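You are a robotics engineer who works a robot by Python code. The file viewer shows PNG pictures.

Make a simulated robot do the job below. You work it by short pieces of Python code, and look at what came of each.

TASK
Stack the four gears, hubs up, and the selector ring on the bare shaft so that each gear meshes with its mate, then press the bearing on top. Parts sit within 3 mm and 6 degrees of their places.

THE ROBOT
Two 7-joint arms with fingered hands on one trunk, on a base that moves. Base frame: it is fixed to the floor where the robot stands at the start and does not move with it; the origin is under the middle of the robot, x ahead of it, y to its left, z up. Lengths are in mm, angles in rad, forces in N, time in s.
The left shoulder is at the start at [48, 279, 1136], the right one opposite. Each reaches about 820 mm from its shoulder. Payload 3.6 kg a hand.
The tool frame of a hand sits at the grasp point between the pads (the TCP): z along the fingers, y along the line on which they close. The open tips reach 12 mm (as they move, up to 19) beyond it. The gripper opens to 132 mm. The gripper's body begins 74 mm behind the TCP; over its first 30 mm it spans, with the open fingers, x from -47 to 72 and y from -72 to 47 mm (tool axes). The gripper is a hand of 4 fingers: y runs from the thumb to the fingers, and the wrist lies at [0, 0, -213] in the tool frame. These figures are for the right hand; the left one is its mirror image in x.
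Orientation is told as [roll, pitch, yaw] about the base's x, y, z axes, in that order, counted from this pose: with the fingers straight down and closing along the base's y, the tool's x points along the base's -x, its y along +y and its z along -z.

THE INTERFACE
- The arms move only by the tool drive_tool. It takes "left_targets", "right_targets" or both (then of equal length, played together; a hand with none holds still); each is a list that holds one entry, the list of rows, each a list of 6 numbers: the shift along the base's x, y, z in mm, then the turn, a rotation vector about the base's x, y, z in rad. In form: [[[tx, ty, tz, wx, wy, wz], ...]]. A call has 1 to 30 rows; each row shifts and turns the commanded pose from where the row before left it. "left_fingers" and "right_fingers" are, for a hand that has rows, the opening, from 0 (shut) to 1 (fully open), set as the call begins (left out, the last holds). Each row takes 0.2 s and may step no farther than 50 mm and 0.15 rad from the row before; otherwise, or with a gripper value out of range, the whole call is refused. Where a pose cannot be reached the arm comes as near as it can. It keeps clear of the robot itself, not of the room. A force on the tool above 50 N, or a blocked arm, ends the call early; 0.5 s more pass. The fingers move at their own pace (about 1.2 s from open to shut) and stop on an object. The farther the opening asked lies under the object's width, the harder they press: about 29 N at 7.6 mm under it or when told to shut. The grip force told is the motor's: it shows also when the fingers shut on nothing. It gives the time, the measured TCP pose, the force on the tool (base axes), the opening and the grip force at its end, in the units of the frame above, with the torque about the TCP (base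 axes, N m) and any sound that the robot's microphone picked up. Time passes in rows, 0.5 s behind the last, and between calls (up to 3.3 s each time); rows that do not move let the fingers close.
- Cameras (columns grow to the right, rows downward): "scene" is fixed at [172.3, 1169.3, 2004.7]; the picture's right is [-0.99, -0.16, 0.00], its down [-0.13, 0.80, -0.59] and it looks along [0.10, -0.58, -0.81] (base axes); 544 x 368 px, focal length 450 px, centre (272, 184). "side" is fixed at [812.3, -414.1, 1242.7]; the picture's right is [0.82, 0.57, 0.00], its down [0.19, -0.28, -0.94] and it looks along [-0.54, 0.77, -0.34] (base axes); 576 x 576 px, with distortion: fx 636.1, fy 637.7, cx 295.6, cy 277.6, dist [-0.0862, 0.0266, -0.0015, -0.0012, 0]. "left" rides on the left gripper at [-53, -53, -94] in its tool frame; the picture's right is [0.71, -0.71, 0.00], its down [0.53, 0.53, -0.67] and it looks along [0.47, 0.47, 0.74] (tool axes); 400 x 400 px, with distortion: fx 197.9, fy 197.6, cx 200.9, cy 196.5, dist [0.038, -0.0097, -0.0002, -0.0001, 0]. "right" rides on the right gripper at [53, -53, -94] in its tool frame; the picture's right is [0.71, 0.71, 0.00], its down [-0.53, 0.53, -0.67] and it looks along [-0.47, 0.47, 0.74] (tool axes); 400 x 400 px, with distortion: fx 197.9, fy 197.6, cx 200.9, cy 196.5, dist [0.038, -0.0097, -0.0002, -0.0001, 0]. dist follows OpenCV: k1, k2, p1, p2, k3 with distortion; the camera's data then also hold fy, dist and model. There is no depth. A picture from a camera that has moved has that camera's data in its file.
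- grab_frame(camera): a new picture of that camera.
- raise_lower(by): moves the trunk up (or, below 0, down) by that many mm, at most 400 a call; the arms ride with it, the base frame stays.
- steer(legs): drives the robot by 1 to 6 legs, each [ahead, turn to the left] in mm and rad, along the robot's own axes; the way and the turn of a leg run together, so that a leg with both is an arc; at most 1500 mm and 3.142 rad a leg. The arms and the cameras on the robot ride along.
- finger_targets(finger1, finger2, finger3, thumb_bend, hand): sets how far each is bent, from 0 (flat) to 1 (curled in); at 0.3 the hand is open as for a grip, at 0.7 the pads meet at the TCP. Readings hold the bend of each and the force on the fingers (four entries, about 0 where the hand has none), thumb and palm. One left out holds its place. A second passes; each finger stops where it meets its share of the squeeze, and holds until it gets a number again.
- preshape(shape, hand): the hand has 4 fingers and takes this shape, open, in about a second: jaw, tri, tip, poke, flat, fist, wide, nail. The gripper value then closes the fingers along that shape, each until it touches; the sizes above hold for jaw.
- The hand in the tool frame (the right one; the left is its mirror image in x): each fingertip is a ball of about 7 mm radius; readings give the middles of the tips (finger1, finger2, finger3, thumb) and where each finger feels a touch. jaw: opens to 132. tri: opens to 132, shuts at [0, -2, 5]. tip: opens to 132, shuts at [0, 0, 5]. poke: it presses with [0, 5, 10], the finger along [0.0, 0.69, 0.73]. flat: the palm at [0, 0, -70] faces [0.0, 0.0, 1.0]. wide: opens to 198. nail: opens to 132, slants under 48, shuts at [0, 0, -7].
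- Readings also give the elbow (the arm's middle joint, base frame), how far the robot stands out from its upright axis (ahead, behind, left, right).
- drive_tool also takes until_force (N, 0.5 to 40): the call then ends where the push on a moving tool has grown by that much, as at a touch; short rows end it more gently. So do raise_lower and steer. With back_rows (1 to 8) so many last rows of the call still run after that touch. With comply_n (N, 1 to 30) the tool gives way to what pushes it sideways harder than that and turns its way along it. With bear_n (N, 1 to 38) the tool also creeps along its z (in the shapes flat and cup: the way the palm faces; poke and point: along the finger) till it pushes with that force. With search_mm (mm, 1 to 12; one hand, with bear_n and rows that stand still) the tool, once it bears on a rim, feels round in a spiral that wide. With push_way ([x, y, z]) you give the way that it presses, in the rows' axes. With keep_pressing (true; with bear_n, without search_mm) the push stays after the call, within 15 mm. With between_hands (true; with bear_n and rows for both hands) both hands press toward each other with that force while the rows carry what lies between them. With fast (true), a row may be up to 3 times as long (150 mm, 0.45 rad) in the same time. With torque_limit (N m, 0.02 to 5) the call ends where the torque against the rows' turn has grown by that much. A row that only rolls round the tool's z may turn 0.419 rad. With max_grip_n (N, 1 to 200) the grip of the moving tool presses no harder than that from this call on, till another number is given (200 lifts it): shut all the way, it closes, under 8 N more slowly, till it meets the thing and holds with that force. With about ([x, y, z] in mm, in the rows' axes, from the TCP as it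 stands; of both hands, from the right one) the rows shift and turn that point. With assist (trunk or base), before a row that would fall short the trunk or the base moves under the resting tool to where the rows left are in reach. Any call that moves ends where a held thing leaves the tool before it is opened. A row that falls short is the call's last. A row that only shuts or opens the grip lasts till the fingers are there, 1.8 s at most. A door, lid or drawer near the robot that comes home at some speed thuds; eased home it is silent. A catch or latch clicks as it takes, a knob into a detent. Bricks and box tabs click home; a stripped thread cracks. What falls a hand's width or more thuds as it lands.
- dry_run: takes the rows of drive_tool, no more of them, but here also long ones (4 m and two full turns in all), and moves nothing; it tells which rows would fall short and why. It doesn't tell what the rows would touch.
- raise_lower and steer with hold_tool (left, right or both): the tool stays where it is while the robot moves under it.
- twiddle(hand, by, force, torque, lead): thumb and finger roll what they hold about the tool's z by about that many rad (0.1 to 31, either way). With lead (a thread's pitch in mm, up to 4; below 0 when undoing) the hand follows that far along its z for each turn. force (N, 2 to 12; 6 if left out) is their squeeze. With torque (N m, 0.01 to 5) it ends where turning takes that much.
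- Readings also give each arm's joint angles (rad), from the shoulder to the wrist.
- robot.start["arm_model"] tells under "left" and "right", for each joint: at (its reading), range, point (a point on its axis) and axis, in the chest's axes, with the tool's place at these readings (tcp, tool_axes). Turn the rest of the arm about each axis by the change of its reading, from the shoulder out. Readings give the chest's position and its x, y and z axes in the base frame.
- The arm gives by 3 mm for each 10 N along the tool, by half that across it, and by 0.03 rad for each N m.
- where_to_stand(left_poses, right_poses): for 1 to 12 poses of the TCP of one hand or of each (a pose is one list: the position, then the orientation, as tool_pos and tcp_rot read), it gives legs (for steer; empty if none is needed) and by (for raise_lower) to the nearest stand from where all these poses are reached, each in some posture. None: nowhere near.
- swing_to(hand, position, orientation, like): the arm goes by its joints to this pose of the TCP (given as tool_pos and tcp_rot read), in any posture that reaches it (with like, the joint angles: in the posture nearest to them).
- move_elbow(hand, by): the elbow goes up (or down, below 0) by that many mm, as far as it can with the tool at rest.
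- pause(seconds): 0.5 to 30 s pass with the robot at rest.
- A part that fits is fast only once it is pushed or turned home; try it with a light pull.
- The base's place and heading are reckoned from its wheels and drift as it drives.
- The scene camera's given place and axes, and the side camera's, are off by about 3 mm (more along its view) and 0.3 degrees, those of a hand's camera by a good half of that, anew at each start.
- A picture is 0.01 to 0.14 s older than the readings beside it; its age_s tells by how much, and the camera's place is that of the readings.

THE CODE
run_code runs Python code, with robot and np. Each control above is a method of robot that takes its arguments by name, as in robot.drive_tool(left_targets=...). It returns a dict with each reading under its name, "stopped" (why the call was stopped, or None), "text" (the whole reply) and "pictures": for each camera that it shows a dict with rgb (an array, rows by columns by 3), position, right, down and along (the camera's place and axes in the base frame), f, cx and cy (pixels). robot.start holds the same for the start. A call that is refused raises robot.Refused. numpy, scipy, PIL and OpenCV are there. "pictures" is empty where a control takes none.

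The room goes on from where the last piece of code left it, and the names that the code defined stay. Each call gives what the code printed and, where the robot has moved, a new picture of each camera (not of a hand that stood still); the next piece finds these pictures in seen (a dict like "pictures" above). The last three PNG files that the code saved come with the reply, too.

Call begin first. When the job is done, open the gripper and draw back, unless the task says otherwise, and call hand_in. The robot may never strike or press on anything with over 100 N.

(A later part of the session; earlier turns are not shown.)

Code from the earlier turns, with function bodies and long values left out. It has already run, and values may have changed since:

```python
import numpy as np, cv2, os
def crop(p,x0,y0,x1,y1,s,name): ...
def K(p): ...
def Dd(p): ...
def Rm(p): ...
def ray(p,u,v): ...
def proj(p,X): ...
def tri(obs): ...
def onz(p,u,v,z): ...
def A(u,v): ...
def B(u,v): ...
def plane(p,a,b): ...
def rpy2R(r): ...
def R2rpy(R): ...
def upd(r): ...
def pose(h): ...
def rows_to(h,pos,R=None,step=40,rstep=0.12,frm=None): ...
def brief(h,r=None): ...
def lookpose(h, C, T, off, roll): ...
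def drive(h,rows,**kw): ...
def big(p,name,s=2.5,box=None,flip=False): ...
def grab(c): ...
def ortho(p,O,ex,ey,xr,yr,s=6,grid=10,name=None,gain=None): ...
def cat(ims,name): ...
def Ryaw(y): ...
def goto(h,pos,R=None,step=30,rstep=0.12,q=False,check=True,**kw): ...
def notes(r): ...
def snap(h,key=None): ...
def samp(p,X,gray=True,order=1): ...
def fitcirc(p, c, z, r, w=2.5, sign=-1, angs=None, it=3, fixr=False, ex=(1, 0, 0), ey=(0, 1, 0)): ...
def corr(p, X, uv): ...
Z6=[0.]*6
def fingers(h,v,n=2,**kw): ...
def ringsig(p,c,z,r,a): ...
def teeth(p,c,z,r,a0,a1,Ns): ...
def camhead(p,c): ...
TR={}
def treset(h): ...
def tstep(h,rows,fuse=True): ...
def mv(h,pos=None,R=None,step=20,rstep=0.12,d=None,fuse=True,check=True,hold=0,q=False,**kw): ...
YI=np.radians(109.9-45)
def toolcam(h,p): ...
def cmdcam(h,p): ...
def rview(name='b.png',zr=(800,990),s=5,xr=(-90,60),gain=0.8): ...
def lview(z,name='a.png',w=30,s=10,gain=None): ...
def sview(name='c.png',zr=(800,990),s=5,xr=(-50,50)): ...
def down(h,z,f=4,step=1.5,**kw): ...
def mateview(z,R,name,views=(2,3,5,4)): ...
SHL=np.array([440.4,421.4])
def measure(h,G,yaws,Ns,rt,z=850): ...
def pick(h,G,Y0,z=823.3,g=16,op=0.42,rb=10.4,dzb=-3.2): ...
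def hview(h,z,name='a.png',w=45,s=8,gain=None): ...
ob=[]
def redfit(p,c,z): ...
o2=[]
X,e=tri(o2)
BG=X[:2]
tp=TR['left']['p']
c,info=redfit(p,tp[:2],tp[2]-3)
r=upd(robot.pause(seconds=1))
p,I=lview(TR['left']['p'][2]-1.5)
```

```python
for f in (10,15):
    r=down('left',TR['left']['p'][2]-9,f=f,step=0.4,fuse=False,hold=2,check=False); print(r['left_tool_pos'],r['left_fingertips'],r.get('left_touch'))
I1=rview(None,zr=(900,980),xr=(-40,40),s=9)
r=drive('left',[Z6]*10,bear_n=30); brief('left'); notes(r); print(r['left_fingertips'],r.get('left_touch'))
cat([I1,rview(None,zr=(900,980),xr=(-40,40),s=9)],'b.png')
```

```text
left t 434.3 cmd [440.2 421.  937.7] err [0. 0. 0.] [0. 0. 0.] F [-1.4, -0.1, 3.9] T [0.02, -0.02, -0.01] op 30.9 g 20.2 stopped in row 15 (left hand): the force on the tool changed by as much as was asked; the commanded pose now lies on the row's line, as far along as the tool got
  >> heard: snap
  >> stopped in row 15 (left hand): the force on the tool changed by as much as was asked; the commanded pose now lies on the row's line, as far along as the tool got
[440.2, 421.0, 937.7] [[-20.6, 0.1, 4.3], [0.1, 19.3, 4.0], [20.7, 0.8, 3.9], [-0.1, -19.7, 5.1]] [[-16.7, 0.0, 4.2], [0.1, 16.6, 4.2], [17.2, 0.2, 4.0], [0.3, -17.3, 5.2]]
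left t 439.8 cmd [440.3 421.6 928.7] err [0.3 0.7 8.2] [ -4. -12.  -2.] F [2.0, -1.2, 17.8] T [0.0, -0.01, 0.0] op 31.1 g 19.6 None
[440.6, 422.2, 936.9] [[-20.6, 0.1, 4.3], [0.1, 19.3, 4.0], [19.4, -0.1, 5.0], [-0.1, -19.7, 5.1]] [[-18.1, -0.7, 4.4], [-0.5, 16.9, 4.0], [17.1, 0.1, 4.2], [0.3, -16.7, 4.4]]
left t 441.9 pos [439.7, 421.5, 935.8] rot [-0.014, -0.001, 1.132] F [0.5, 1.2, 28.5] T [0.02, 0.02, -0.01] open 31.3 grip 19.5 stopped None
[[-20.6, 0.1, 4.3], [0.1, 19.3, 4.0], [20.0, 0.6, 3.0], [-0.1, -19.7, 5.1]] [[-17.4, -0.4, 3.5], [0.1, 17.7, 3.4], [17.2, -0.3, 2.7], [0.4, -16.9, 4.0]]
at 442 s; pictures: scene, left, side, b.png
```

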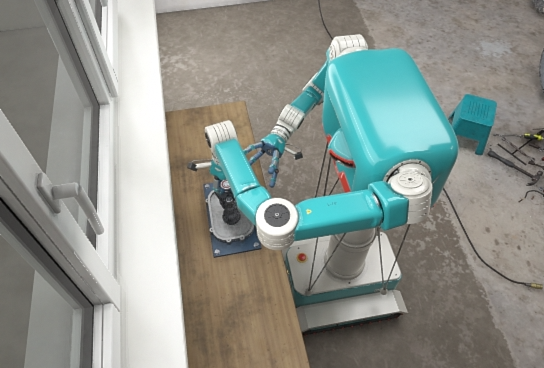

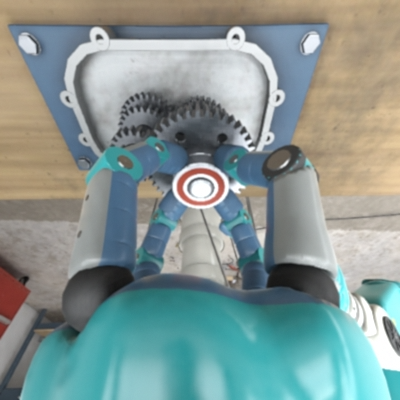

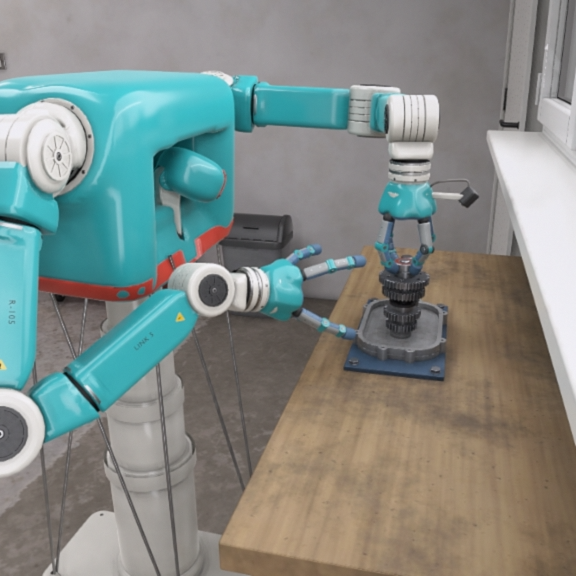

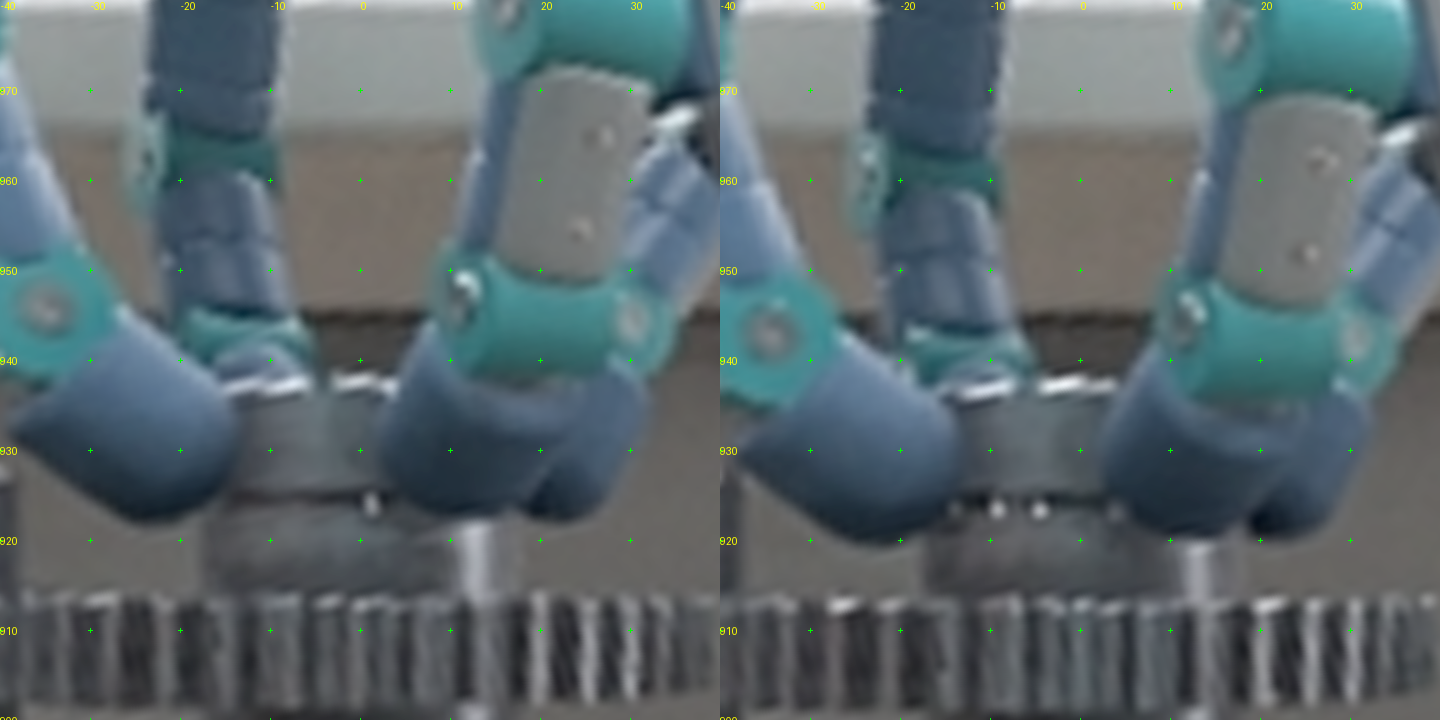

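```python
r=upd(robot.pause(seconds=1)); brief('left')
for k in range(14):
    fz=r['left_wrist_force'][2]
    if fz<-4: break
    dz=float(np.clip((fz+5)*0.25,0.8,4))
    r=drive('left',[[0,0,dz/2,0,0,0]]*2+[Z6]*3); notes(r); print(round(dz,1),r['left_tool_pos'],r['left_wrist_force'])
    if r['left_tool_pos'][2]>941: break
rview('b.png',zr=(900,980),xr=(-40,40),s=9)
```

```text
left t 442.9 pos [439.8, 421.5, 935.6] rot [-0.014, -0.001, 1.132] F [-0.5, 0.6, 28.6] T [0.03, 0.0, 0.02] open 31.5 grip 19.9 stopped None
4.0 [439.8, 421.5, 935.9] [-0.7, 0.6, 22.2]
4.0 [439.9, 421.4, 934.8] [1.6, -0.5, 15.8]
4.0 [440.6, 421.7, 936.4] [0.6, -0.5, 6.2]
2.8 [440.5, 421.7, 936.6] [2.0, -1.2, 4.2]
2.3 [440.5, 421.6, 936.9] [1.6, -0.3, 0.5]
1.4 [440.6, 422.1, 937.3] [1.8, -2.9, -3.2]
0.8 [440.6, 422.0, 937.4] [1.2, -1.0, -2.9]
0.8 [440.6, 422.2, 937.5] [0.7, -2.5, -5.0]
at 452 s; pictures: scene, side, b.png
```

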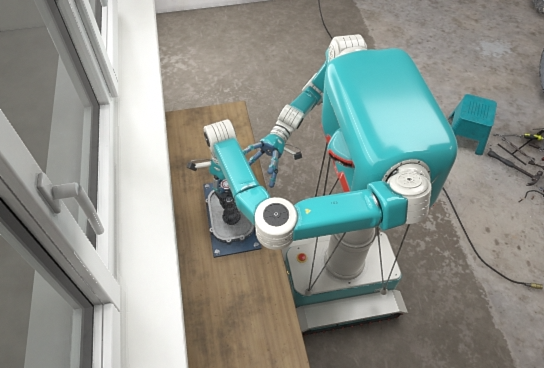

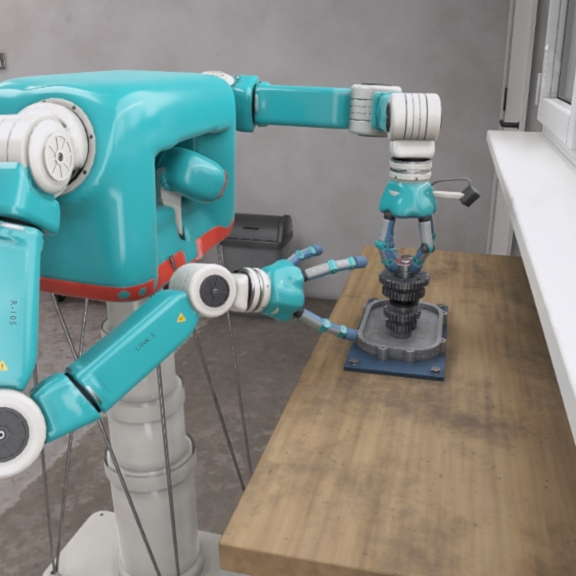

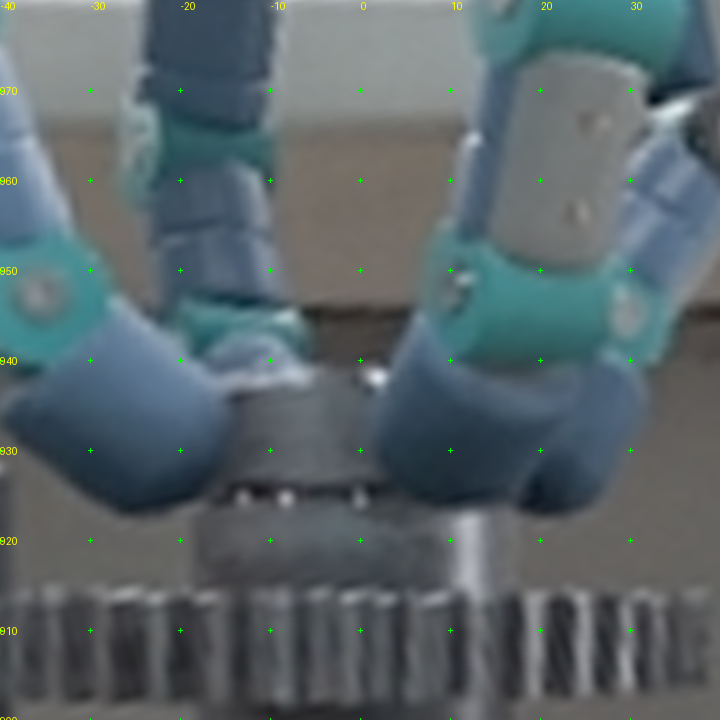

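```python
r=drive('left',[[0,0,-1.3,0,0,0]]*2+[Z6]*3); brief('left')
r=fingers('left',0.42,5); brief('left')
treset('left')
r=mv('left',[440.3,421.5,975],Ryaw(YI),step=6,hold=2)
r=fingers('left',1.0,4)
p=cmdcam('left',snap('left')); ortho(p,[*SHL,935],[1,0,0],[0,1,0],(-55,55),(-55,70),6,10,'a.png')
r=mv('left',[440.3,421.5,1040],None,step=20)
r=mv('left',[290,680,1060],Ryaw(0),step=25)
cat([rview(None,zr=(800,955),s=6),sview(None,zr=(800,955),s=6)],'b.png')
```

```text
left t 452.8 pos [440.6, 422.2, 937.4] rot [-0.004, 0.001, 1.13] F [0.9, -2.9, -3.6] T [-0.02, -0.02, -0.02] open 30.8 grip 19.7 stopped None
left t 455.2 pos [440.2, 422.1, 937.1] rot [-0.004, -0.001, 1.133] F [0.2, -0.8, -0.4] T [0.0, -0.02, -0.03] open 55.1 grip 0.1 stopped None
left t 457.1 cmd [439.7 421.4 974.4] err [-1.3 -0.3 -1.2] [-4.  5. -1.] F [0.0, 0.3, 0.9] T [0.01, 0.02, 0.01] op 55.1 g 0.0 None
left t 460.5 cmd [ 440.2  420.6 1040.3] err [-0.4 -2.7  0.9] [-2.  0.  1.] F [-0.1, 0.3, 0.9] T [-0.01, -0.01, 0.02] op 131.0 g 0.0 None
left t 463.6 cmd [ 290.3  680.8 1059.9] err [ 1.   3.1 -0.5] [-1. -6.  1.] F [0.1, -0.1, 0.6] T [-0.01, 0.0, 0.01] op 131.0 g 0.0 None
at 464 s; pictures: scene, left, side, a.png, b.png
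```

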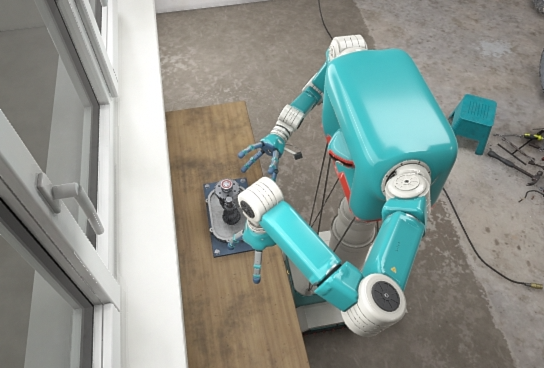

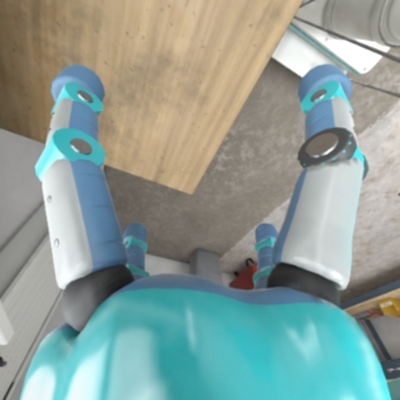

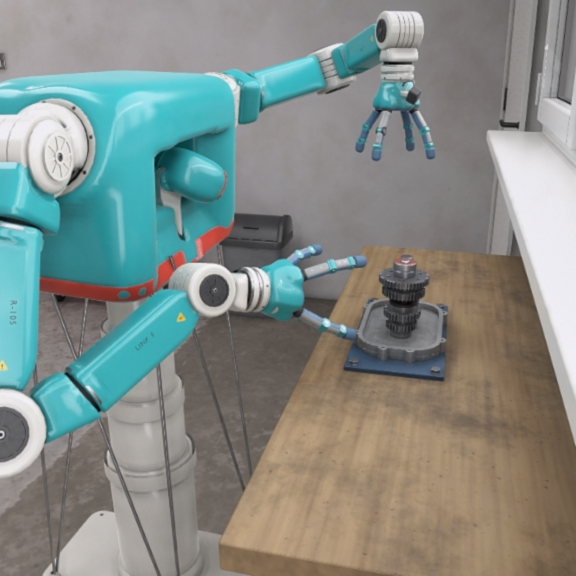

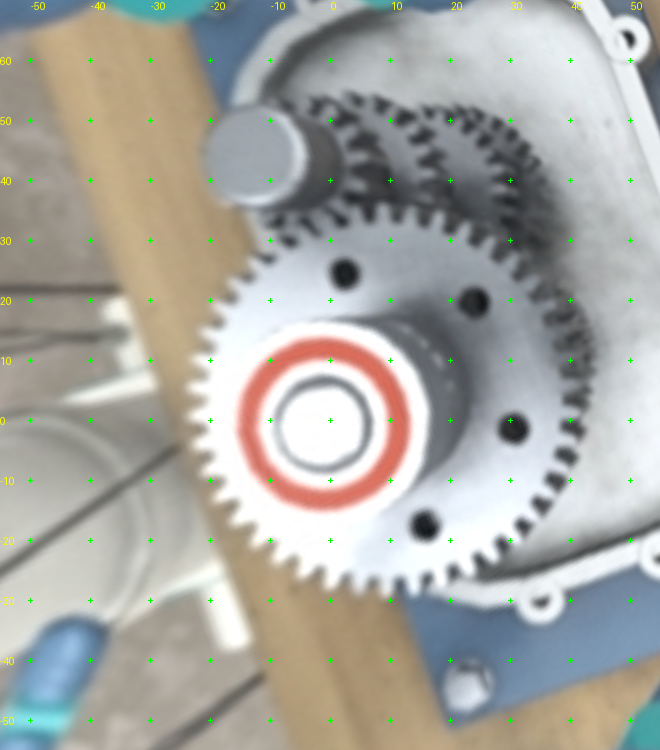

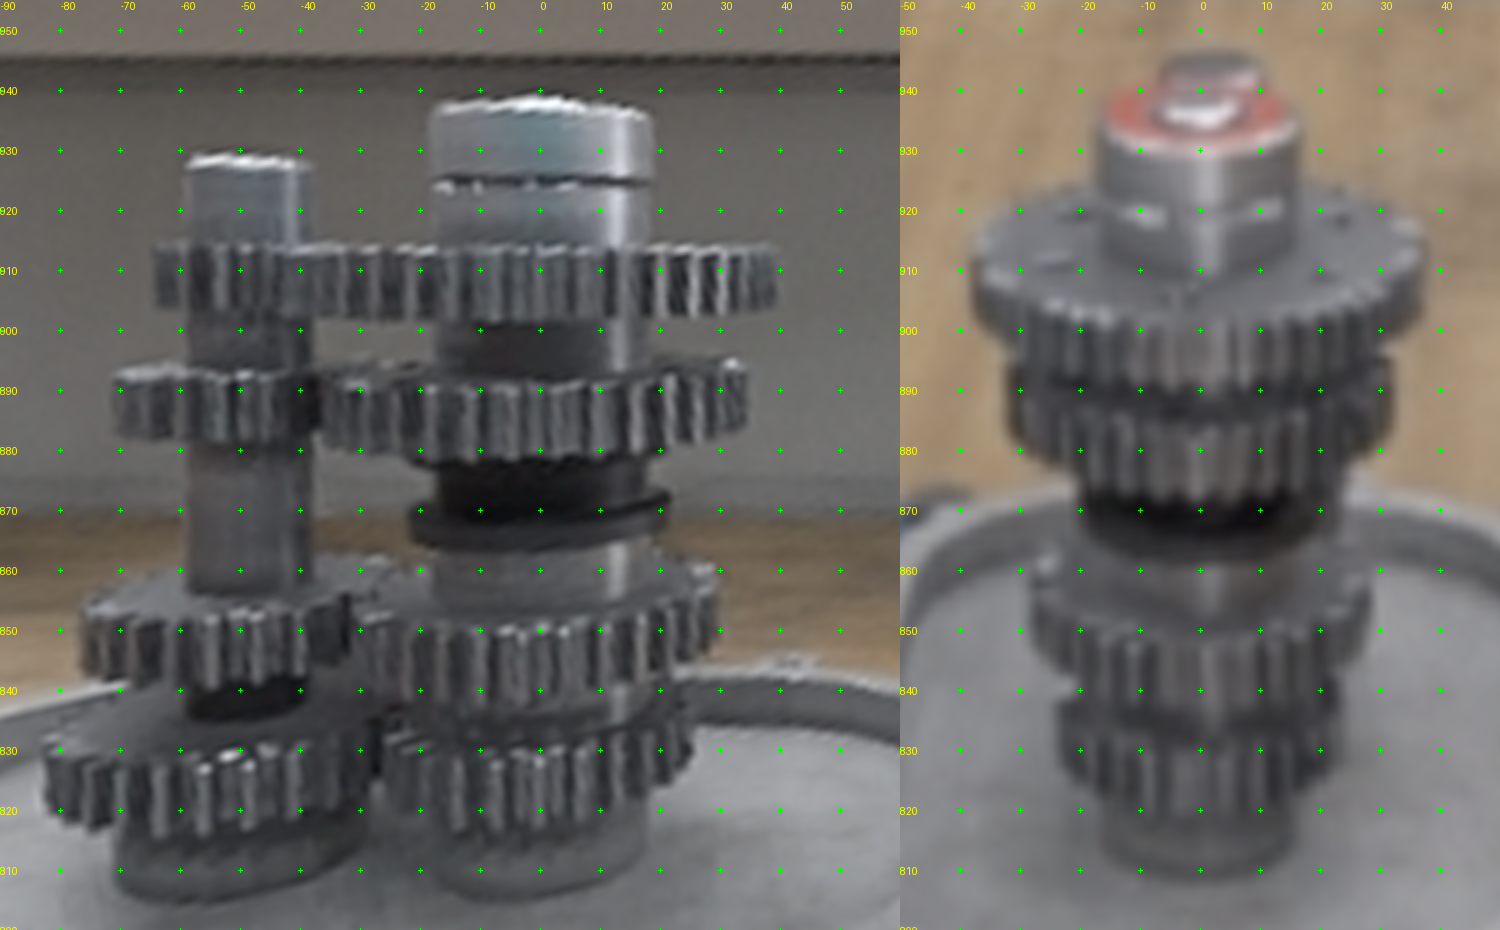

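```python
treset('right')
r=mv('right',d=[10,-10,50],step=20)
r=mv('right',[450,200,1060],Ryaw(0.8),step=20,hold=2)
sview('b.png',zr=(800,955),s=6)
```

```text
right t 465.5 cmd [376.7 321.2 952.6] err [ 0.  -0.9  1.3] [-1.  0.  1.] F [-1.0, -0.5, -0.4] T [-0.01, -0.01, 0.03] op 131.8 g 0.0 None
right t 470.1 cmd [ 450.2  199.5 1060.9] err [ 0.7 -1.4  2.8] [3. 0. 0.] F [0.6, 0.0, 0.0] T [-0.02, 0.0, -0.01] op 131.8 g 0.0 None
at 470 s; pictures: scene, right, side, b.png
```

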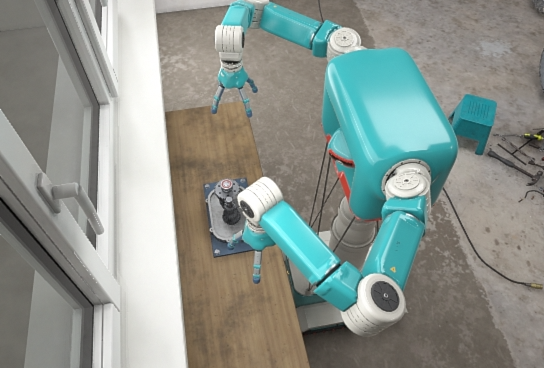

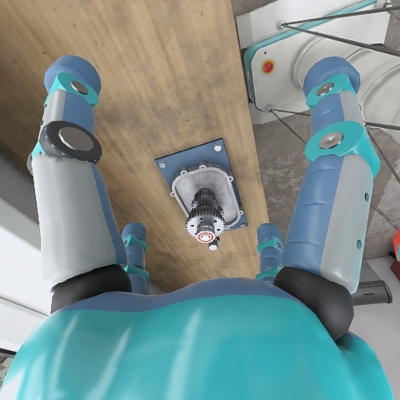

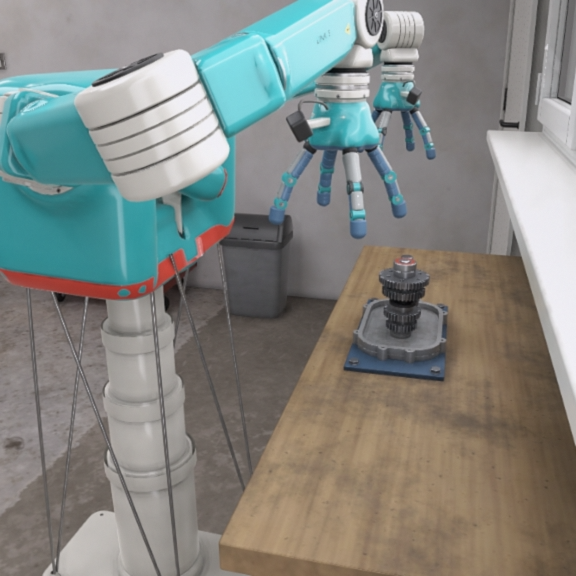

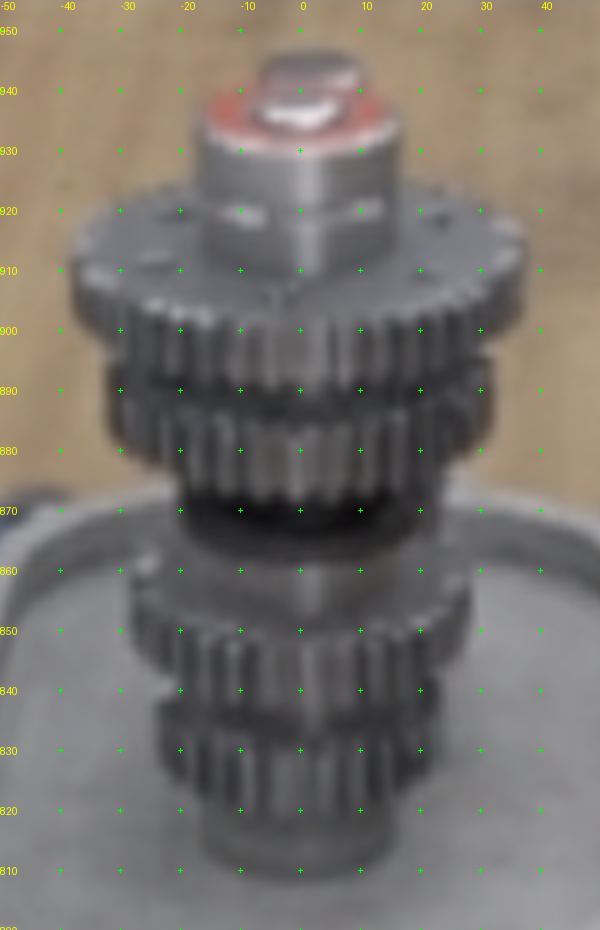

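Request:
hand_in()

```text
Handed in.
```

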